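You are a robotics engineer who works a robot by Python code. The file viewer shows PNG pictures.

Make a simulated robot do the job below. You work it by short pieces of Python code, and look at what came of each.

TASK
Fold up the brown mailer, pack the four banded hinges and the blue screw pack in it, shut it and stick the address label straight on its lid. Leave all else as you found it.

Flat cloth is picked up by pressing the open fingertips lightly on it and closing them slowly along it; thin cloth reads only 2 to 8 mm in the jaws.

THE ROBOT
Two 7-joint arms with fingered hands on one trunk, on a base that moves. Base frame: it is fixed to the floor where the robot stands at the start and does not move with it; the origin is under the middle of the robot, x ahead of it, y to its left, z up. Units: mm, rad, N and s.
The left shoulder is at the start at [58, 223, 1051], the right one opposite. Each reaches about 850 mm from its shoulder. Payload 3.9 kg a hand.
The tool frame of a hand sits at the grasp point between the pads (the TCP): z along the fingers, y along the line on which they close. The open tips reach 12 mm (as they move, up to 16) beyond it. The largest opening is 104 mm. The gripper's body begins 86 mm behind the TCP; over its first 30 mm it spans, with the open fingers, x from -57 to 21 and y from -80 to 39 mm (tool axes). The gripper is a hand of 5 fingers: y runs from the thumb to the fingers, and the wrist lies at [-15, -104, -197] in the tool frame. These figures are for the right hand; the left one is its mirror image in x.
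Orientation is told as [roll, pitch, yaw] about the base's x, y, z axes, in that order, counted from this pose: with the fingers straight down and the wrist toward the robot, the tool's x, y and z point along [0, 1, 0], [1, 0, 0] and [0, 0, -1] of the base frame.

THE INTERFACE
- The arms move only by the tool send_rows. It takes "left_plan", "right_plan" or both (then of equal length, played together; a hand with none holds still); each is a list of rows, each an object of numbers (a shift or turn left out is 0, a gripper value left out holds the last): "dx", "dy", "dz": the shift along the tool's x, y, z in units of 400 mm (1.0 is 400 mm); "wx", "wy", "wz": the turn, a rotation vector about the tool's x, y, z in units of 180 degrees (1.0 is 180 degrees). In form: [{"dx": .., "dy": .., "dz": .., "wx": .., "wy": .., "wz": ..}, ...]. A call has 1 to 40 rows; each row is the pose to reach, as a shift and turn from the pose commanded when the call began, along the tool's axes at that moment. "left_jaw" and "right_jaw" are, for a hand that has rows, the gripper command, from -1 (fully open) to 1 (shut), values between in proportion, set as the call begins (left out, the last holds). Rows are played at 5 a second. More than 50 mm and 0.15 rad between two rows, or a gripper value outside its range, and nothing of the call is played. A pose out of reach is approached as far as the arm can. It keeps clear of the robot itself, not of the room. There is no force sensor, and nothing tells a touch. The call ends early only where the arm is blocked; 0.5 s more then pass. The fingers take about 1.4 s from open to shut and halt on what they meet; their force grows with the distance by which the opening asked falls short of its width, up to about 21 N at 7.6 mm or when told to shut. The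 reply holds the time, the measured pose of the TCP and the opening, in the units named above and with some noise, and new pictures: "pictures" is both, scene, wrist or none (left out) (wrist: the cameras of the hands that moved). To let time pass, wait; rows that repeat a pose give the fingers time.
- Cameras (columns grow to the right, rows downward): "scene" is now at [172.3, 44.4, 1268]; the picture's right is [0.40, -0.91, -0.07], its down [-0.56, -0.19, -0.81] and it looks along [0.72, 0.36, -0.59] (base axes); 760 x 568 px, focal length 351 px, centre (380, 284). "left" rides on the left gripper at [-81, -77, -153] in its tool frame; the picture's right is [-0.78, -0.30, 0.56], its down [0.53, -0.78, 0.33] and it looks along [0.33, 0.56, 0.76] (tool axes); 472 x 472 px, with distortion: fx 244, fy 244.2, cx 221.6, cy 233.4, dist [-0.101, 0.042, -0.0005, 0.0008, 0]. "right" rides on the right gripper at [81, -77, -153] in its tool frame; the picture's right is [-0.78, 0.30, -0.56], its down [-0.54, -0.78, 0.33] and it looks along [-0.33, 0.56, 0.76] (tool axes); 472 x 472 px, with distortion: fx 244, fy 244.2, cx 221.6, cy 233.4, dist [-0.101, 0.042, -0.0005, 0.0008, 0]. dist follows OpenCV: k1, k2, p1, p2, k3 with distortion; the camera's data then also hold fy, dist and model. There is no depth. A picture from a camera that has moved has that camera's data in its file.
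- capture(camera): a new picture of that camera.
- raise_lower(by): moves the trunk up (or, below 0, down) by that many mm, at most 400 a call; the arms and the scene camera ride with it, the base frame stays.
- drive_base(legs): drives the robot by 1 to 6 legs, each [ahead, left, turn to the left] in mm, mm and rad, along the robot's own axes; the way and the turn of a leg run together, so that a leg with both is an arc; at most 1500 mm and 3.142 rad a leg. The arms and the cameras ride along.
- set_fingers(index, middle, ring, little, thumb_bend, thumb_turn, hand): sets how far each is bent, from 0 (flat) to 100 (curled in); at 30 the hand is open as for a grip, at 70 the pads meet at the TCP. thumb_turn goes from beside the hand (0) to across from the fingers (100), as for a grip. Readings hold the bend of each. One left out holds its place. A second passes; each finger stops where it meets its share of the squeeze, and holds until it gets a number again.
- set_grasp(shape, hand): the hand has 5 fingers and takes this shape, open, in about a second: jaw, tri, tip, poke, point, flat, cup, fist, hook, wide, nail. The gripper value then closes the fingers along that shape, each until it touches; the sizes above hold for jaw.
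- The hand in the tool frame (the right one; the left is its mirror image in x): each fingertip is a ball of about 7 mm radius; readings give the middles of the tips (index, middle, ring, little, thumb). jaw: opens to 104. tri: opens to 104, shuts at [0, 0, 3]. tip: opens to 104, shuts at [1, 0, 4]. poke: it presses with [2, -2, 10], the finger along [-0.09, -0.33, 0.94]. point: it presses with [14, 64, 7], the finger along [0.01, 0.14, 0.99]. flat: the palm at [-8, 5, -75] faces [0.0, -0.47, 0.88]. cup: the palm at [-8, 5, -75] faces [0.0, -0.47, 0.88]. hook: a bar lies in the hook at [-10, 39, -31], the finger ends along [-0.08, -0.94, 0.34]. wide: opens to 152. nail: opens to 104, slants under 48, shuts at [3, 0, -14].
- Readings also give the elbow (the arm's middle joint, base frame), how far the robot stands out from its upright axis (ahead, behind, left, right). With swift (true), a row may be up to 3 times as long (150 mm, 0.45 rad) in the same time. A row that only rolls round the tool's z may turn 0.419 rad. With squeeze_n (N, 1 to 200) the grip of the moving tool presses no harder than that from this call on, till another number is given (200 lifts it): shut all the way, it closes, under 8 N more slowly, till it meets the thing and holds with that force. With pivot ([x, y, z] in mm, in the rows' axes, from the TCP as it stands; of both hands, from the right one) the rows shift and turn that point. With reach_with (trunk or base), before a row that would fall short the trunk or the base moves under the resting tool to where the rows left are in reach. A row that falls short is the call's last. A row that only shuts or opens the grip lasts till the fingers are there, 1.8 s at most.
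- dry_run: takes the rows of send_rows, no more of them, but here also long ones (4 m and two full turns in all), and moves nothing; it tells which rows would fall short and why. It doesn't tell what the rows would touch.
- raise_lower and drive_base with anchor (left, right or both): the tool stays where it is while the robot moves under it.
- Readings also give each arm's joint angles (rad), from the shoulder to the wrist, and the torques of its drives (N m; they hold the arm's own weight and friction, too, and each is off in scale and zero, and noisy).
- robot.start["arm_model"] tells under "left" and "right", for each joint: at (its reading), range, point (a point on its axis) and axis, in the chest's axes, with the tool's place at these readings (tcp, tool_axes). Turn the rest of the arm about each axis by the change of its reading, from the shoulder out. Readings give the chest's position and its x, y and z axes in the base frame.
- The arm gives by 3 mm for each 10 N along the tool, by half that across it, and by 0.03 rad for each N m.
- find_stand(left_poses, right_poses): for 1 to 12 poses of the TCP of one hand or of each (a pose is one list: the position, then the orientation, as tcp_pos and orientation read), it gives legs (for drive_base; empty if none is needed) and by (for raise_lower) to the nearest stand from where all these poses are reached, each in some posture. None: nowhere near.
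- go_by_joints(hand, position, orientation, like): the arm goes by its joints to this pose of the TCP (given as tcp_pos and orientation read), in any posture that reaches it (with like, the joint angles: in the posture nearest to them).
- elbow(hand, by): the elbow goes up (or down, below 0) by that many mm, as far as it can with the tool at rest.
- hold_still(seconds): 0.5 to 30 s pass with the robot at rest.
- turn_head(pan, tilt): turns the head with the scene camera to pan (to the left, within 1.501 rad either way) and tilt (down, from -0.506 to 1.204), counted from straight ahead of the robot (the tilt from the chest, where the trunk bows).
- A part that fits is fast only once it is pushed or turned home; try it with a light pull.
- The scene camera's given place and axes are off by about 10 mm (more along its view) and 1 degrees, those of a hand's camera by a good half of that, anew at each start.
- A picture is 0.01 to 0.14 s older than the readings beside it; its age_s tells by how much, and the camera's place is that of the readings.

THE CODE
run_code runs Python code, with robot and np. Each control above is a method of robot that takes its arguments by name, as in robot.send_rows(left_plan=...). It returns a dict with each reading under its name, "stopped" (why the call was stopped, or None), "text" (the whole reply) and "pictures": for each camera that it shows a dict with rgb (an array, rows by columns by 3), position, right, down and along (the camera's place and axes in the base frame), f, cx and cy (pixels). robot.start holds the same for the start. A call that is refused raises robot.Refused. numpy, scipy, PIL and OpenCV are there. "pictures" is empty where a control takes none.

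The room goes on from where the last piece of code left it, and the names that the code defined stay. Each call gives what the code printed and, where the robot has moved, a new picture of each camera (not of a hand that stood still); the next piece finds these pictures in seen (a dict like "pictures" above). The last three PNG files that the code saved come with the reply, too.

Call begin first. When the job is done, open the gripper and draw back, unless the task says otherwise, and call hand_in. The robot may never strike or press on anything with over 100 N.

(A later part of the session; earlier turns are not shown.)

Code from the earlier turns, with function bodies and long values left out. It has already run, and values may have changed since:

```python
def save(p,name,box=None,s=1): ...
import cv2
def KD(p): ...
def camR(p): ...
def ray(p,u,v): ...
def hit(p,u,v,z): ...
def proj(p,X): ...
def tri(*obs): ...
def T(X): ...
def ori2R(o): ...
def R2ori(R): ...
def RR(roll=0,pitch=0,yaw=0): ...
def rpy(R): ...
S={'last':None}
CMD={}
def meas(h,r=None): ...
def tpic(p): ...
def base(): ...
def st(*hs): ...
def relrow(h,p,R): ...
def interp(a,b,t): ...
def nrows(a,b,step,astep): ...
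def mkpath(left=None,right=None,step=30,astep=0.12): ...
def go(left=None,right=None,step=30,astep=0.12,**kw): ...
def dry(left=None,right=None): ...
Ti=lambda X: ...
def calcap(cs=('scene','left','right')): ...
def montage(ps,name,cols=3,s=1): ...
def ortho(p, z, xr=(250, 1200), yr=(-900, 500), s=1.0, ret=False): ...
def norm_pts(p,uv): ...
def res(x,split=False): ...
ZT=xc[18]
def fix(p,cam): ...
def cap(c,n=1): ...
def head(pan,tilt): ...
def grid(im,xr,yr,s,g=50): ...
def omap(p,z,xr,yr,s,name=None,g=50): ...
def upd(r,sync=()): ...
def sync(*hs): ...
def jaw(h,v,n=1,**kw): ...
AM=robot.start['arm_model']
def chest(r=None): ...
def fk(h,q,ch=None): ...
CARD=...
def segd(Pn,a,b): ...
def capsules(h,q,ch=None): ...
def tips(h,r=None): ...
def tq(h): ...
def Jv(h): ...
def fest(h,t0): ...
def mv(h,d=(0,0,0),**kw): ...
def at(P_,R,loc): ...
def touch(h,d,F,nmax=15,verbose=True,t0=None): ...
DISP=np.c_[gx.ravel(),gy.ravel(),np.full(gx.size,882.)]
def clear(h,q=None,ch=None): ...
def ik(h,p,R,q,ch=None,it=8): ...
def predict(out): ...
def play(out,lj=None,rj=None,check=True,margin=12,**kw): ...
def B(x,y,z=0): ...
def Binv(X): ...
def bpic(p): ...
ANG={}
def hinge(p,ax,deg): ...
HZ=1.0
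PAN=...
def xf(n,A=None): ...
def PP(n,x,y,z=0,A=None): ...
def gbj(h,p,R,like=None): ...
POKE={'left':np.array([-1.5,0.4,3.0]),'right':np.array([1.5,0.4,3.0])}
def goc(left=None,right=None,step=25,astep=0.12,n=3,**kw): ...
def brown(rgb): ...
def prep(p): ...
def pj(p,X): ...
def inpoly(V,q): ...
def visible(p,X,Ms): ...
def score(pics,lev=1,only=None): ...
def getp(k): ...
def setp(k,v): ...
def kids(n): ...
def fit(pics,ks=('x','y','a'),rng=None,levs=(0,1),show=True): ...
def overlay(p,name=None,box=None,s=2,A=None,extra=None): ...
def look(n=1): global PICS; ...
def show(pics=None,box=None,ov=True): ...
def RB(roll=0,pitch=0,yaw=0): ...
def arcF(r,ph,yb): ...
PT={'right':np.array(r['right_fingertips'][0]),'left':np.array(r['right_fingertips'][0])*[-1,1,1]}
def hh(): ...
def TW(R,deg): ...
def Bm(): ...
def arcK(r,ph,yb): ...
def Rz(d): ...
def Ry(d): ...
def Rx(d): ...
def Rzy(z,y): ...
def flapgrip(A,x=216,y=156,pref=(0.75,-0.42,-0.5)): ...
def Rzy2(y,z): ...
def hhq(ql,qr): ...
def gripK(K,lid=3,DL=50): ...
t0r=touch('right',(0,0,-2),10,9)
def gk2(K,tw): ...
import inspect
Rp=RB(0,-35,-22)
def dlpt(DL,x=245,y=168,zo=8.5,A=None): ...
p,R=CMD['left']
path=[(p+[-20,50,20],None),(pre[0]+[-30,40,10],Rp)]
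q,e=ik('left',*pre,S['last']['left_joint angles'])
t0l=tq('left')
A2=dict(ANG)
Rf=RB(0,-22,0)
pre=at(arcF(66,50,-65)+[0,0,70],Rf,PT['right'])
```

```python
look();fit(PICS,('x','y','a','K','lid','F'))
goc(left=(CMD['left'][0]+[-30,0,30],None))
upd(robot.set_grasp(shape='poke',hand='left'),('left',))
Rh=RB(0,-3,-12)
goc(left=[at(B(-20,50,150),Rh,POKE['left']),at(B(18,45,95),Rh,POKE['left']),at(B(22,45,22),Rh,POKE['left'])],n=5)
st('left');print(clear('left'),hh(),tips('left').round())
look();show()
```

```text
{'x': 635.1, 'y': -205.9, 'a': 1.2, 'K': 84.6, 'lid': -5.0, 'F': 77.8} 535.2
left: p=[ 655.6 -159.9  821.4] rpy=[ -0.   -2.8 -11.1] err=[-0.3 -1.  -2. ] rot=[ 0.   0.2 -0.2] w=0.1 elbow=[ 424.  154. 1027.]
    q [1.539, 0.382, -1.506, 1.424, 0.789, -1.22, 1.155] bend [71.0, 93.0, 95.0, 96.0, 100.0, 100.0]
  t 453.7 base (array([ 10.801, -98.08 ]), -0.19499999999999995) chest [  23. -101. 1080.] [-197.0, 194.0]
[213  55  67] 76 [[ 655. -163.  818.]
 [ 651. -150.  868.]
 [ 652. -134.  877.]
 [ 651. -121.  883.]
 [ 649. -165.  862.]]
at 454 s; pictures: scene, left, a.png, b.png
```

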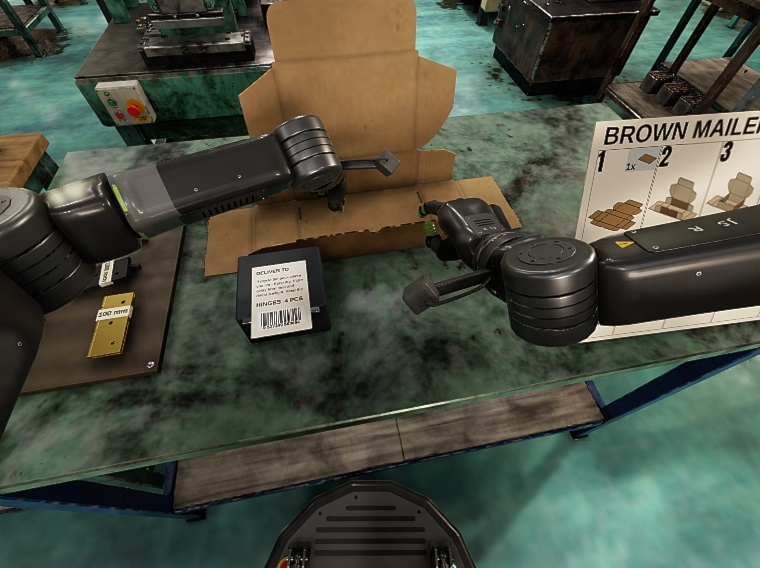

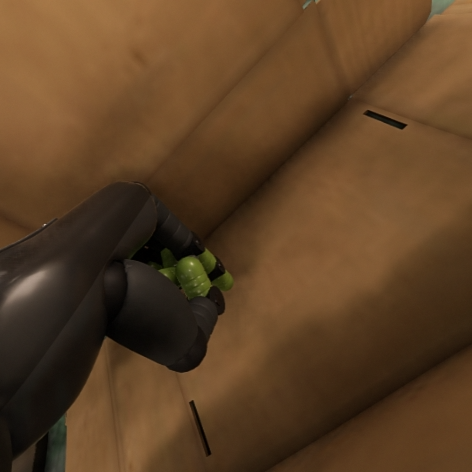

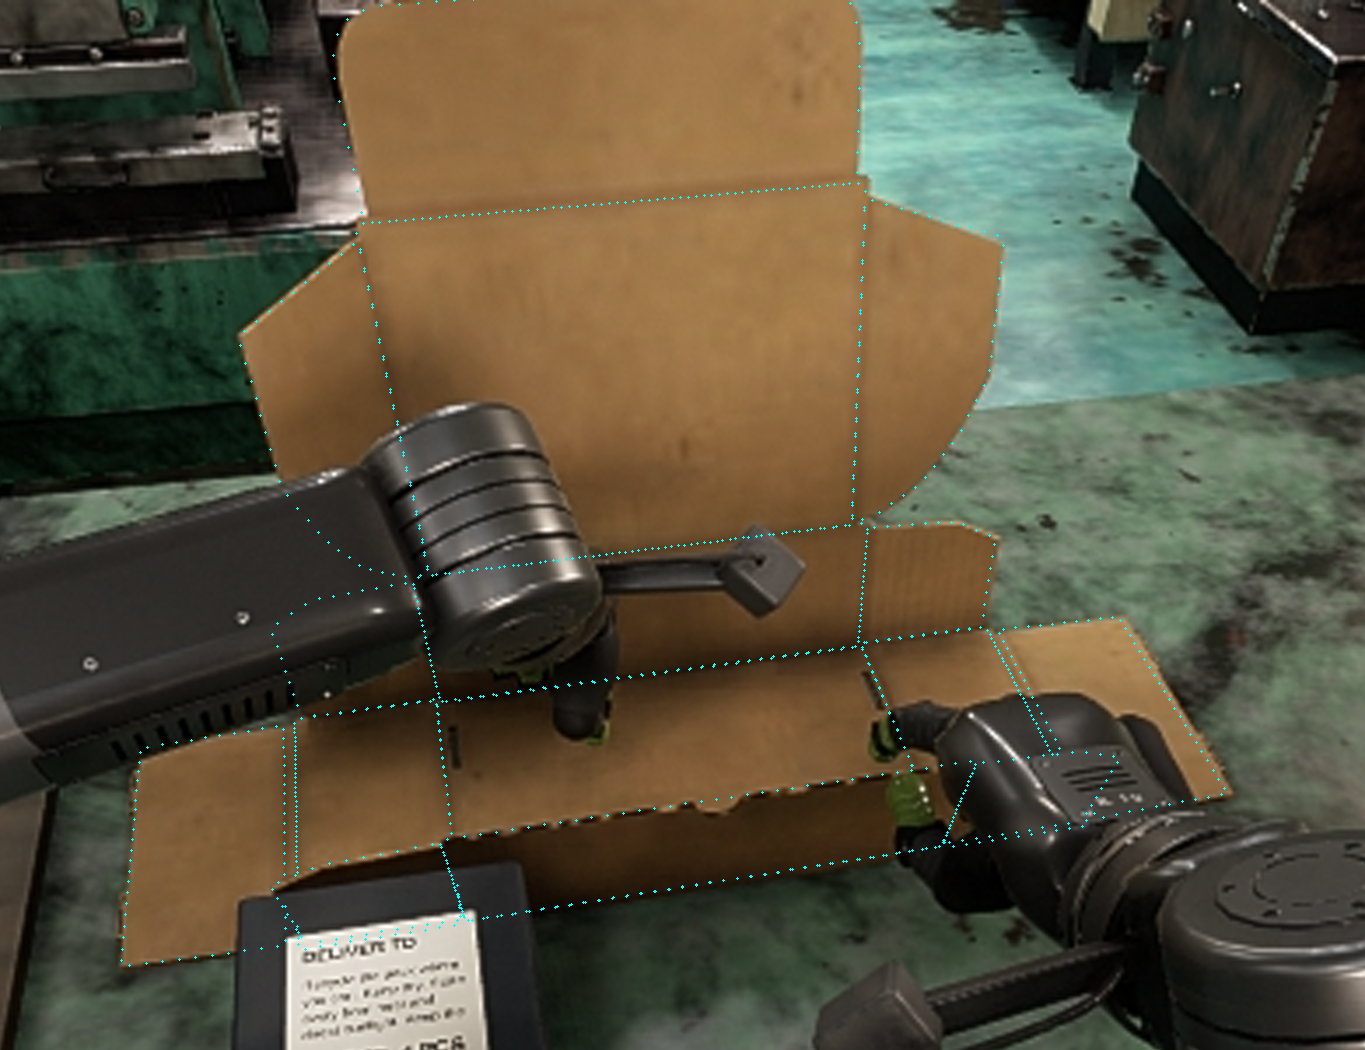

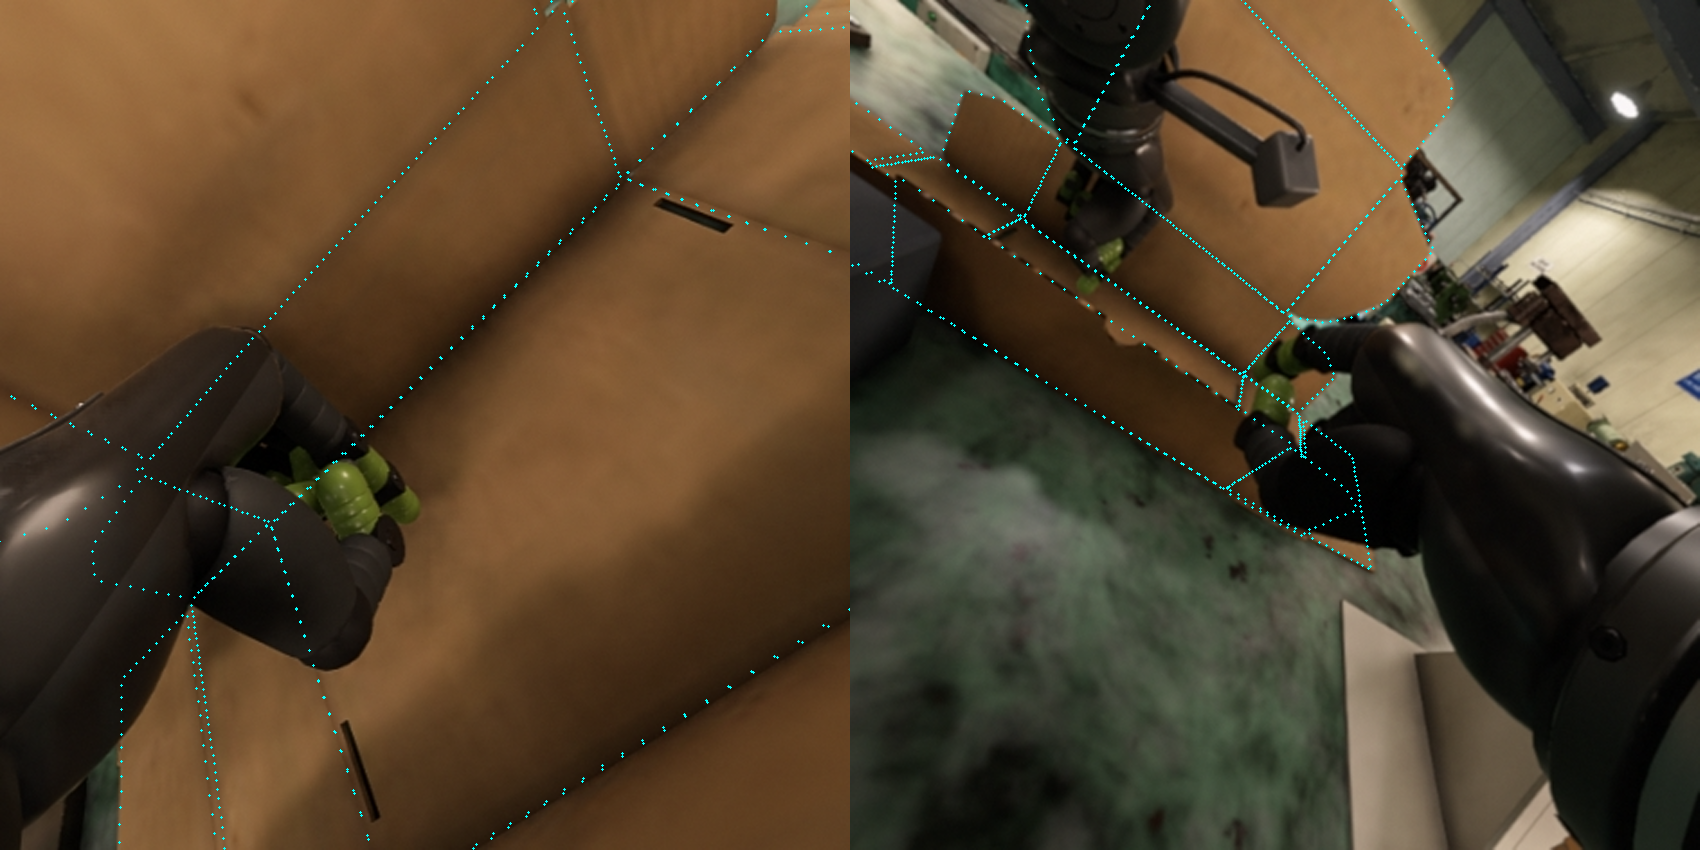

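```python
go(left=at(B(28,45,17),Rh,POKE['left']))
t0l=touch('left',(0,0,-2.5),11,8)
def fpt(ph,r=64,yb=-65): return PP('F',-81.5-r,yb,-8.5,dict(ANG,F=ph))
goc(right=at(fpt(66),Rf,PT['right']))
t0r=tq('right')
for ph in (80,92,104,114,122,130,137):
    go(right=at(fpt(ph),Rf,PT['right']),step=10);print(ph,fest('right',t0r).round(1),fest('left',t0l).round(1),hh(),clear('right'))
look();ANG['F']=132;fit(PICS,('x','y','a','F'),{'F':(110,145)});show()
```

```text
[ 661.909 -158.778  815.918] [810.6 861.3 869.4 875.9 854.9] [ 0.4  0.1 -0.1]
  [ 661.909 -158.778  813.418] [810.4 861.1 869.2 875.7 854.7] [ 0.7 -0.3  2.2]
  [ 661.909 -158.778  810.918] [809.8 858.9 867.1 873.5 852.2] [0.5 0.  6. ]
  [ 661.909 -158.778  808.418] [809.3 859.1 867.2 873.5 852.4] [1.  0.2 9.9]
  [ 661.909 -158.778  805.918] [809.6 859.3 867.4 873.7 852.9] [ 1.1  1.  13.5]
80 [-0.5 -0.1 -0.7] [-0.5  1.6 13. ] 79 [96 88 75]
92 [-2.1  0.1 -0.7] [-2.7  2.  14. ] 69 [91 87 77]
104 [-2.2 -0.2 -0.8] [-1.1  1.2 14.1] 59 [83 86 77]
114 [-2.7  0.4 -0.2] [ 5.4 -0.9 11.9] 55 [76 84 74]
122 [-2.6  0.4  0.1] [ 7.7 -1.3 11. ] 51 [70 82 72]
130 [-2.4 -0.4 -0.2] [4.  0.5 6.9] 46 [64 81 69]
137 [-4.9 -1.3  4.7] [2.9 0.7 6.8] 44 [60 79 66]
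{'x': 642.1, 'y': -204.9, 'a': 5.5, 'F': 127.9} 390.5
at 465 s; pictures: scene, right, left, a.png, b.png
```

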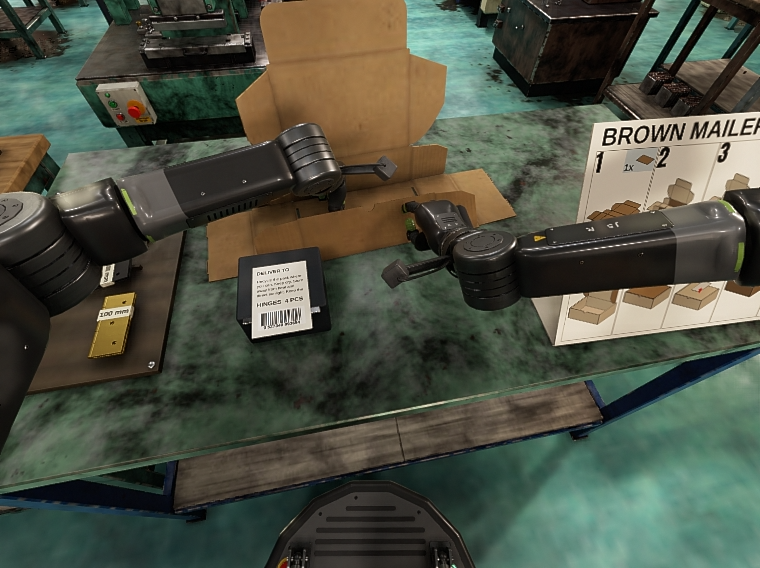

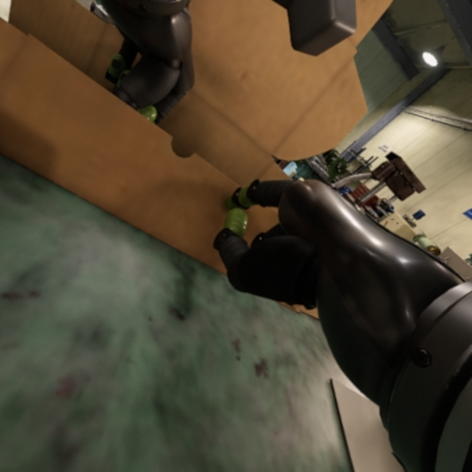

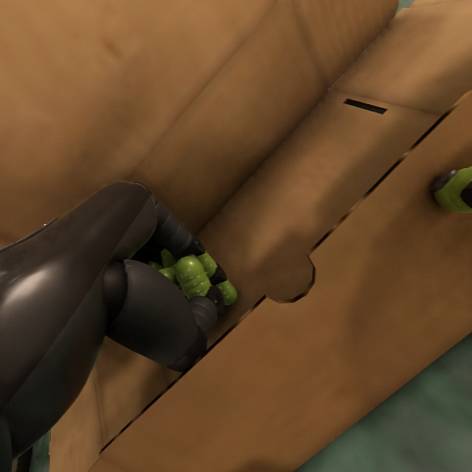

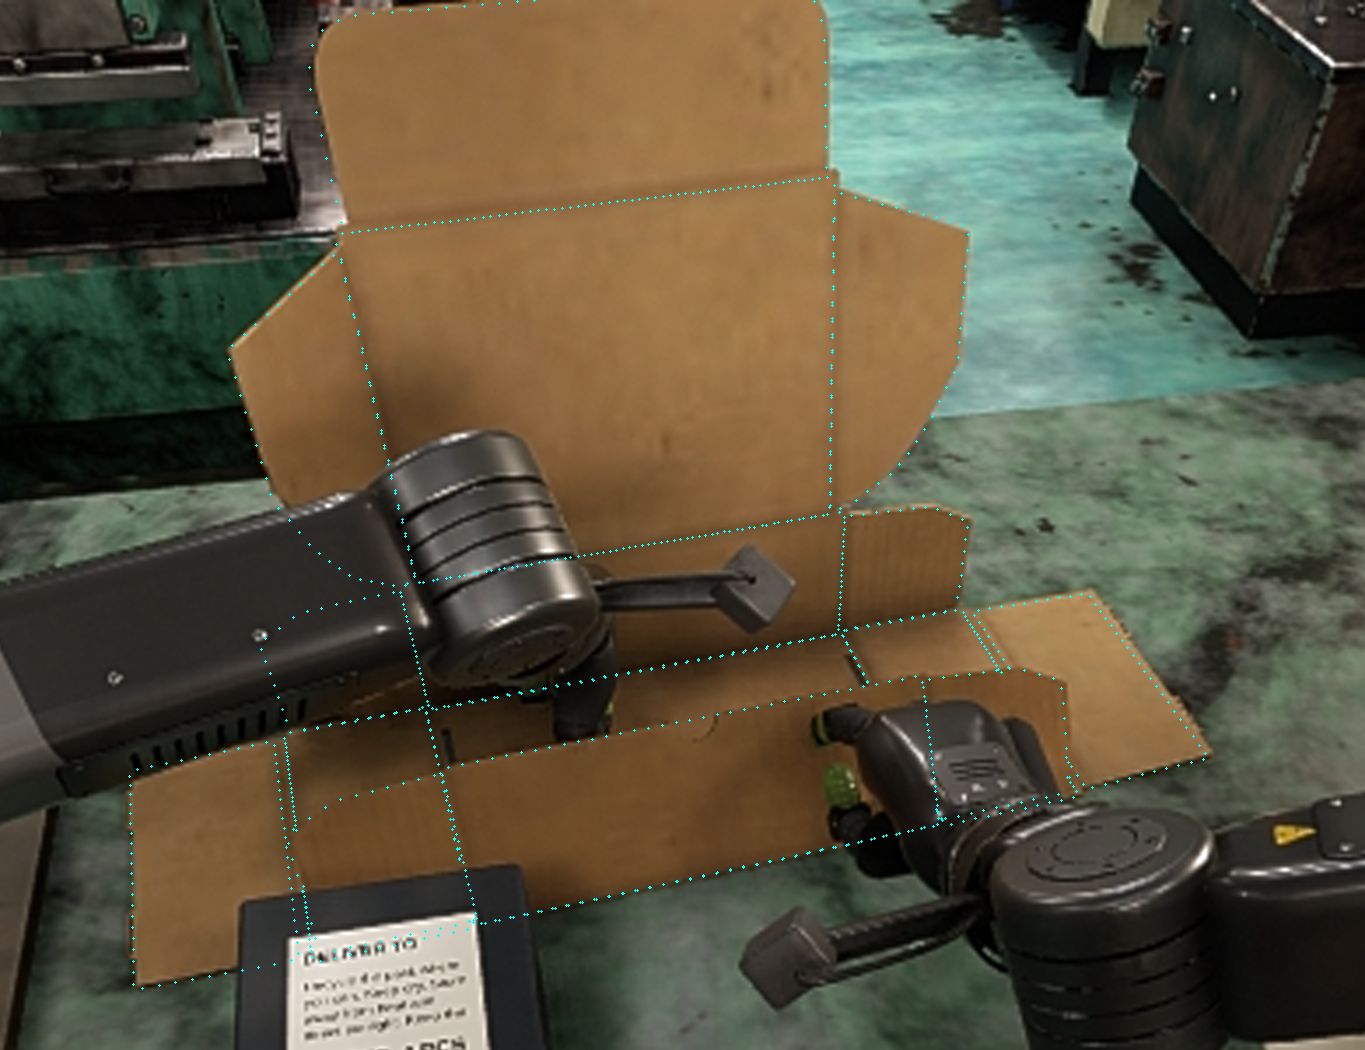

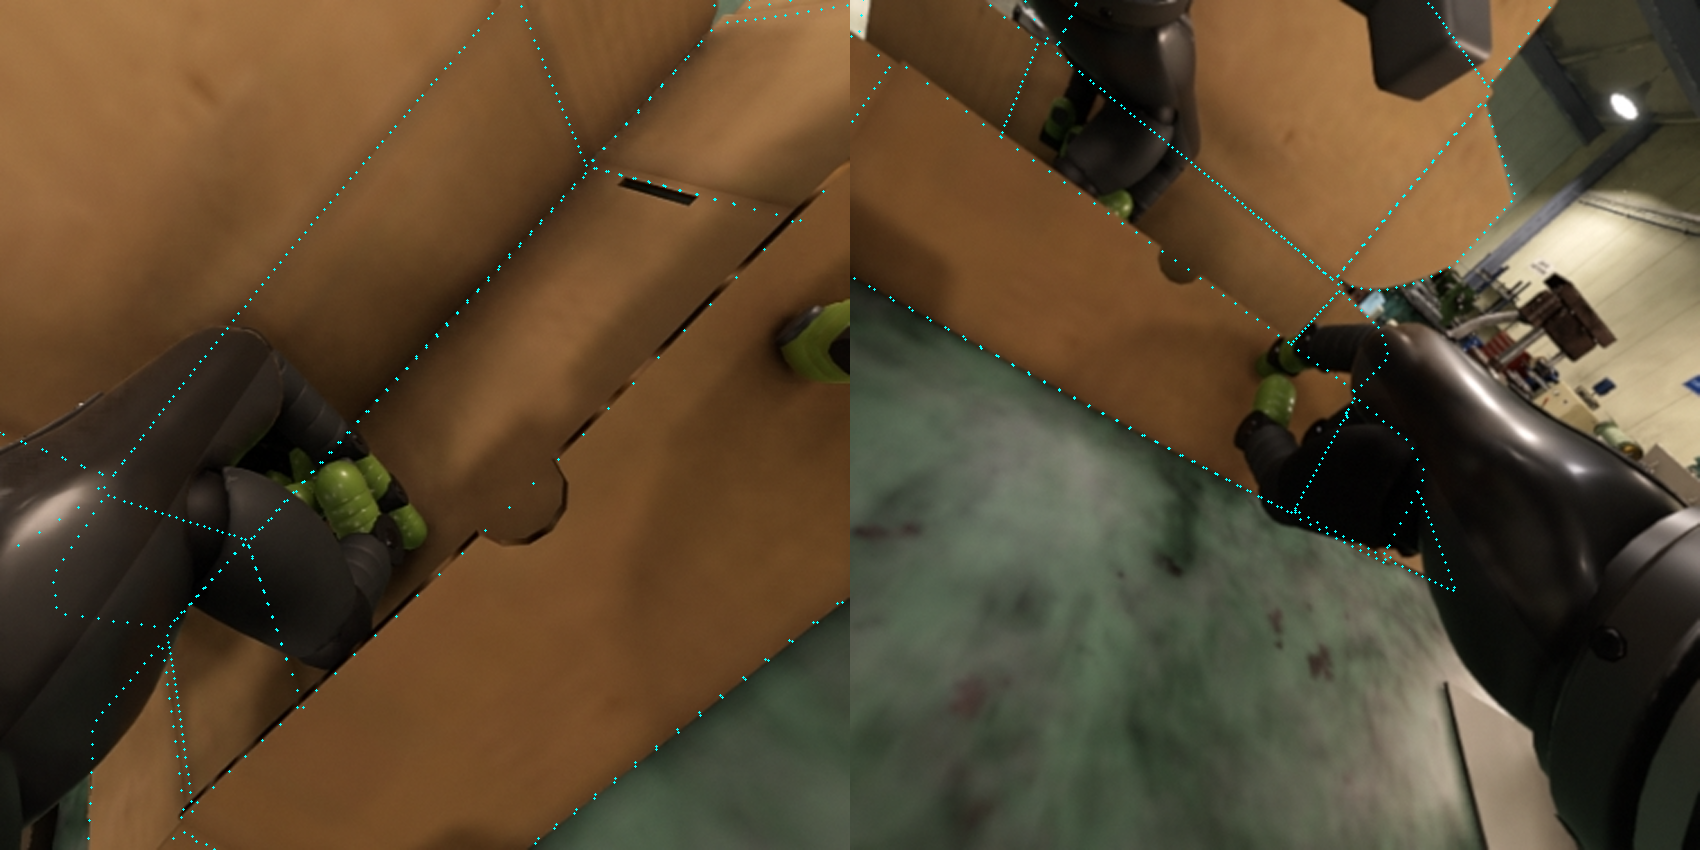

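```python
print(Binv(tips('right')[0]).round(1),Binv(tips('left')[0]).round(1))
mv('left',(4,0,18),step=10);mv('left',(0,0,70));mv('left',(-30,20,40))
print(fest('right',t0r).round(1))
for d in [(3,0,-5),(3,0,-5)]:
    mv('right',d);print(fest('right',t0r).round(1),Binv(tips('right')[0]).round(1))
look();fit(PICS,('x','y','a','F'),{'F':(110,150)});show()
```

```text
[-52.  -63.1  54.3] [12.5 40.7 13.5]
[-1.2 -0.2 -0.3]
[ 0.4 -0.1 -1.4] [-48.7 -62.2  43.7]
[ 0.8  0.1 -2.1] [-45.3 -63.9  39.9]
{'x': 677.8, 'y': -200.5, 'a': 12.1, 'F': 91.6} 489.2
at 470 s; pictures: scene, right, left, a.png, b.png
```

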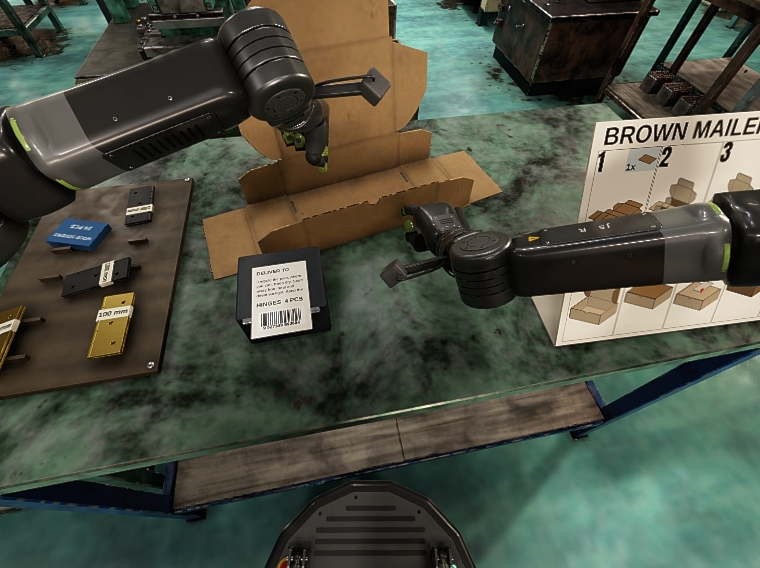

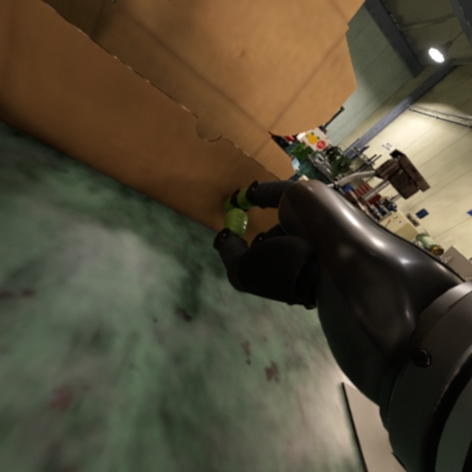

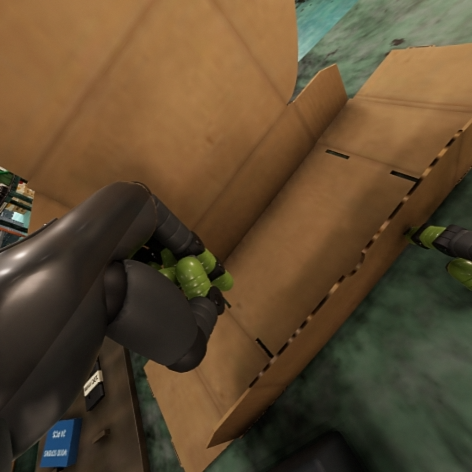

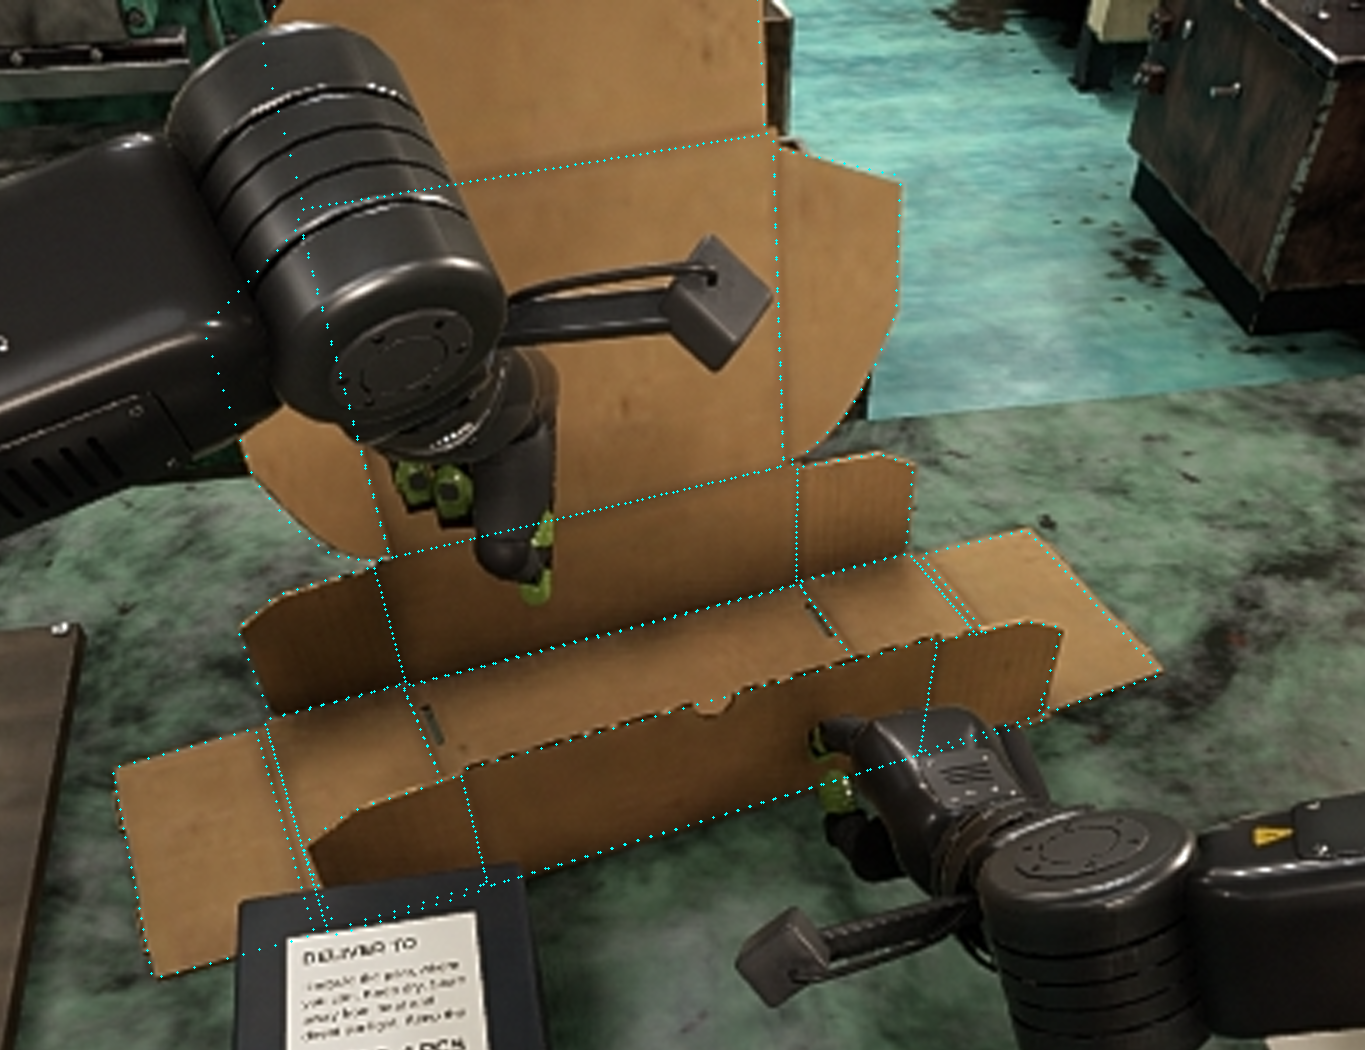

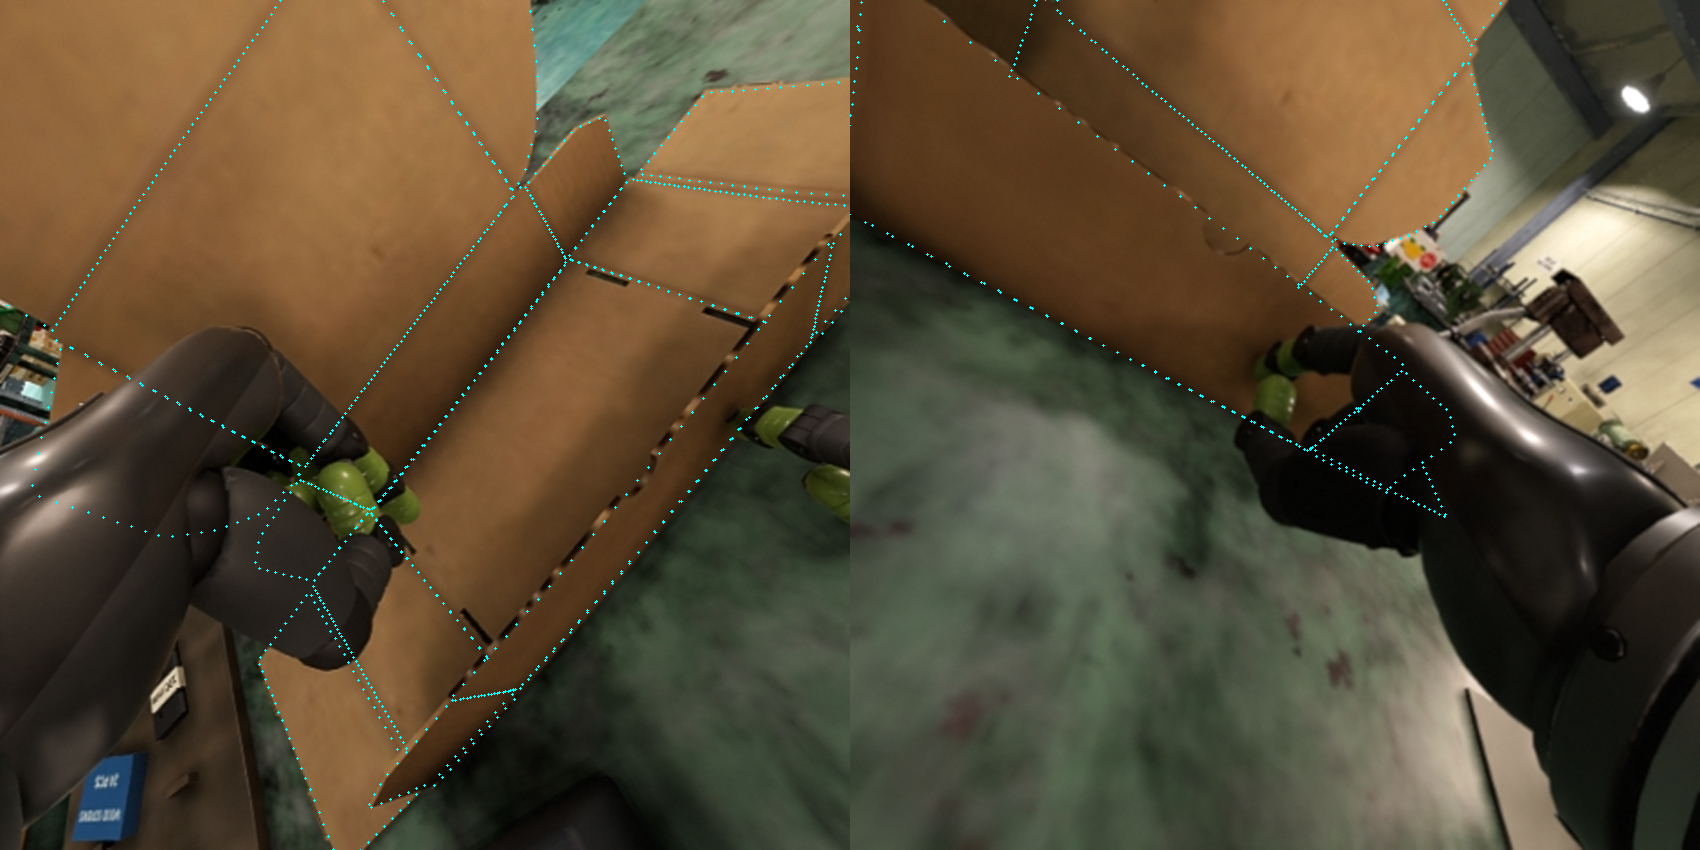

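```python
goc(right=(CMD['right'][0]+[-40,0,30],None))
upd(robot.hold_still(seconds=3),())
look();fit(PICS,('x','y','a','F','K','lid'),{'F':(75,100)})
st();print(clear('right'))
print(CARD.min(0),CARD.max(0),DISP.min(0),DISP.max(0))
print(AM['left']['range'],AM['right']['range'])
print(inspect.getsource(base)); 
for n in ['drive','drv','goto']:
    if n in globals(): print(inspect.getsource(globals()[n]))
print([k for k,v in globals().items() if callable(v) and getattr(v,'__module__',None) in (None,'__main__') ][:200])
```

```text
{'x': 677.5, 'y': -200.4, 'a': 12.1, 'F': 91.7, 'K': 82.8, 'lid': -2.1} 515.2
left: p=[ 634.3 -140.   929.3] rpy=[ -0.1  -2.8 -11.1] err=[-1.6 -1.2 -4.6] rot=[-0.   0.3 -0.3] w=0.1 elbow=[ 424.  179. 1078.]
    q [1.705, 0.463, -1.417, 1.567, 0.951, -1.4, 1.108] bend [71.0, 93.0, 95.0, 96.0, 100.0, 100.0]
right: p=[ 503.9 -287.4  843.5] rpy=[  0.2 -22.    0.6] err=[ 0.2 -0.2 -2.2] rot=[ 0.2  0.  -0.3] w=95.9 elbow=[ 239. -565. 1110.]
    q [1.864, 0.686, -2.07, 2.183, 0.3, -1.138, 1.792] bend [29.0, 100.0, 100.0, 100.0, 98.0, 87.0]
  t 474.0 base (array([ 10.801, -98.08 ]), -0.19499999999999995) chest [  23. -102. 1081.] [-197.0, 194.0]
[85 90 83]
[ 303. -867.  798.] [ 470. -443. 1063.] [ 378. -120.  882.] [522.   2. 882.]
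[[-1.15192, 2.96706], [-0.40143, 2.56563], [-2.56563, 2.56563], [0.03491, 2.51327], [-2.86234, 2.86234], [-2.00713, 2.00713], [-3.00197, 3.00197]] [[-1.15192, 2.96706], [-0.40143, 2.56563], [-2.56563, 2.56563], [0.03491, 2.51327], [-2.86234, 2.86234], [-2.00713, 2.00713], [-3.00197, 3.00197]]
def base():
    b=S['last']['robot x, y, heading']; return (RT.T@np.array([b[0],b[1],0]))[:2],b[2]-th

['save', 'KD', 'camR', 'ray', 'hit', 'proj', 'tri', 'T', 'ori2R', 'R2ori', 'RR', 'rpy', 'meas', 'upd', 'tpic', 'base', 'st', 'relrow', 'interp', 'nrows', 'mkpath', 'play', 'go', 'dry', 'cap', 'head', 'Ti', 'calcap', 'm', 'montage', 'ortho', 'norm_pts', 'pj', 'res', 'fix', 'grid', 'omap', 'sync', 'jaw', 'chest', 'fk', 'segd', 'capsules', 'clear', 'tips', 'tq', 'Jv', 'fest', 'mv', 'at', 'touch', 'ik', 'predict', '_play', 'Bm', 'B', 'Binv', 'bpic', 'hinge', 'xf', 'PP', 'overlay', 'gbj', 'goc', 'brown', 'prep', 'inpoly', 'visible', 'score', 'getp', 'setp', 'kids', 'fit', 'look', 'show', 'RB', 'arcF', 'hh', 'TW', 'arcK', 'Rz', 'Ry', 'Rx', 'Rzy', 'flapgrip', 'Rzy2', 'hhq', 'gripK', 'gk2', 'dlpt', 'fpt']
at 474 s; pictures: scene, right
```

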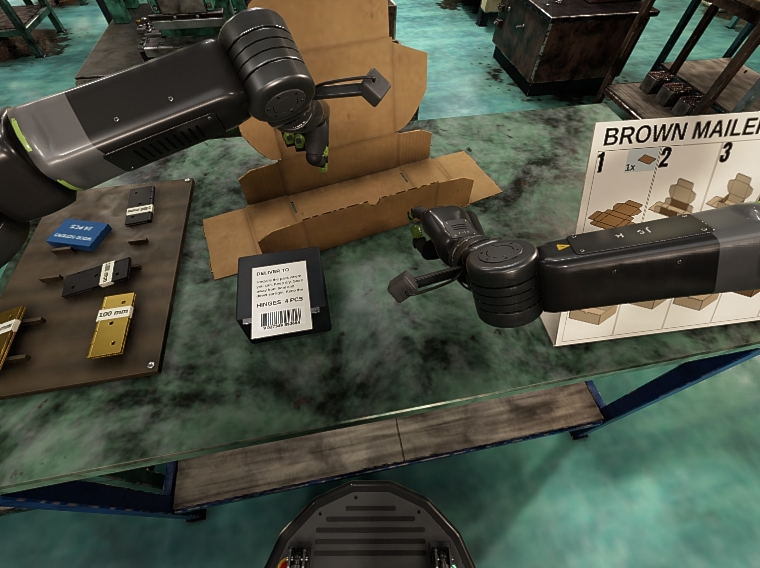

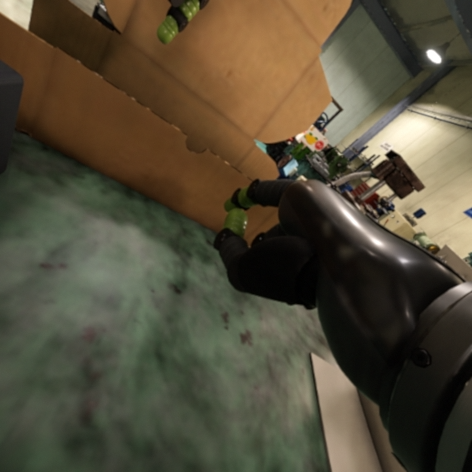

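```python
def tloc(h):
    p,R=meas(h);L=(tips(h)-p)@R
    return L*([1,1,1] if h=='right' else [-1,1,1])
SH={'point':tloc('right'),'poke':tloc('left'),
    'open':np.array([[6,59,3],[-11,59,4],[-28,60,0],[-43,57,-19],[0,-60,2.]]),'shut':np.array([[6,7,4],[-11,7,4],[-27,8,0],[-42,10,-12],[0,-8,3.]])}
print(SH['point'].round(),SH['poke'].round())
MCP=np.array([[8,24,-68],[-10,26,-68],[-28,24,-69],[-46,18,-74],[4,-28,-92.]])
LEN=[(44,27,22),(45,28,22),(44,27,22),(36,23,20),(48,32,25)]
def chain(m,t,L,sg):
    v=(t-m)[1:];d=min(np.linalg.norm(v),sum(L)-.1);a=np.linspace(0,2.0,80)
    E=L[0]+L[1]*np.exp(1j*a*sg)+L[2]*np.exp(1.8j*a*sg);i=np.argmin(abs(abs(E)-d));r=complex(*v)/E[i]
    P=np.array([0,L[0],L[0]+L[1]*np.exp(1j*a[i]*sg),E[i]])*r
    return np.c_[m[0]+(t[0]-m[0])*np.array([0,.45,.75,1]),m[1]+P.real,m[2]+P.imag]
def hloc(T_):
    out=[]
    for i in range(5):
        C=chain(MCP[i],T_[i],LEN[i],1 if i<4 else -1);rad=[11,9,8,7] if i<4 else [18,12,9,7]
        for k in range(3):
            for s in (0,.33,.67): out.append([*(C[k]+(C[k+1]-C[k])*s),rad[k]+(rad[k+1]-rad[k])*s,i])
        out.append([*C[3],7,i+10])
    for x in (4,-17,-40):
        for s in (0,.5,1): out.append([x*(1-.25*s)-4*s,18-48*s,-80-30*s,17+5*s,5])
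    for s in (0,.5,1): out.append([-15,-50-54*s,-128-69*s,36+14*s,6])
    out+=[[81,-77,-160,22,7],[50,-70,-150,10,7]]
    return np.array(out,float)
def hsph(h,p,R,T_):
    H=hloc(T_).copy()
    if h=='left': H[:,0]*=-1
    H[:,:3]=p+H[:,:3]@R.T;return H
def pdist(H,A=None,thr=12,skip=()):
    res_={};H=H[~np.isin(H[:,4],skip)]
    for n in PAN:
        M=np.linalg.inv(xf(n,A));Q=H[:,:3]@M[:3,:3].T+M[:3,3];poly=np.array(PAN[n][3],np.float32)
        d2=np.array([max(0,-cv2.pointPolygonTest(poly,(float(q[0]),float(q[1])),True)) for q in Q])
        d=np.hypot(d2,Q[:,2]-HZ)-H[:,3]-1.3;i=d.argmin()
        if d[i]<thr: res_[n]=(round(d[i]),int(H[i,4]))
    for n,O in (('card',CARD),('disp',DISP)):
        d=np.linalg.norm(H[:,None,:3]-O[None],axis=2).min(1)-H[:,3];i=d.argmin()
        if d[i]<thr+20: res_[n]=(round(d[i]),int(H[i,4]))
    d=H[:,2]-H[:,3]-ZT;i=d.argmin()
    if d[i]<thr: res_['table']=(round(d[i]),int(H[i,4]))
    return res_
for k in SH:
    H=hloc(SH[k]);H=H[(H[:,4]<6)|(H[:,4]>=10)];print(k,(H[:,:3]-H[:,3:4]).min(0).round(),(H[:,:3]+H[:,3:4]).max(0).round())
# draw the model on the hands
ims=[]
for p in PICS:
    im=cv2.resize(p['rgb'],None,fx=2,fy=2)
    for h in ('left','right'):
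        H=hsph(h,*meas(h),tloc(h));H=H[H[:,4]!=7] if p is not PICS[0] else H
        for s in H:
            try:
                u=pj(p,s[None,:3])[0];u2=pj(p,s[None,:3]+s[3]*np.array([0,0,1.]))[0];u3=pj(p,s[None,:3]+s[3]*np.array([0,1.,0]))[0]
                r=max(np.linalg.norm(u2-u),np.linalg.norm(u3-u))
                if r<60 and abs(u).max()<2000: cv2.circle(im,(int(u[0]*2),int(u[1]*2)),int(r*2),(255,255,0),1)
            except Exception as e: pass
    ims.append(im)
save(ims[0][:800,200:1200],'a.png');montage(ims[1:],'b.png',2)
```

```text
[[ 14.  62.  -0.]
 [-10.  -6. -58.]
 [-25. -10. -62.]
 [-37. -11. -66.]
 [ 18.  31. -27.]] [[  3.  -0.   3.]
 [ -9.  -4. -47.]
 [-25.  -6. -56.]
 [-37.  -9. -62.]
 [  7.  -3. -41.]]
point [ -57.  -52. -132.] [25. 78.  7.]
poke [ -57.  -62. -132.] [22. 45. 10.]
open [ -57.  -73. -132.] [22. 77. 11.]
shut [ -57.  -52. -132.] [22. 52. 11.]
at 474 s; pictures: a.png, b.png
```

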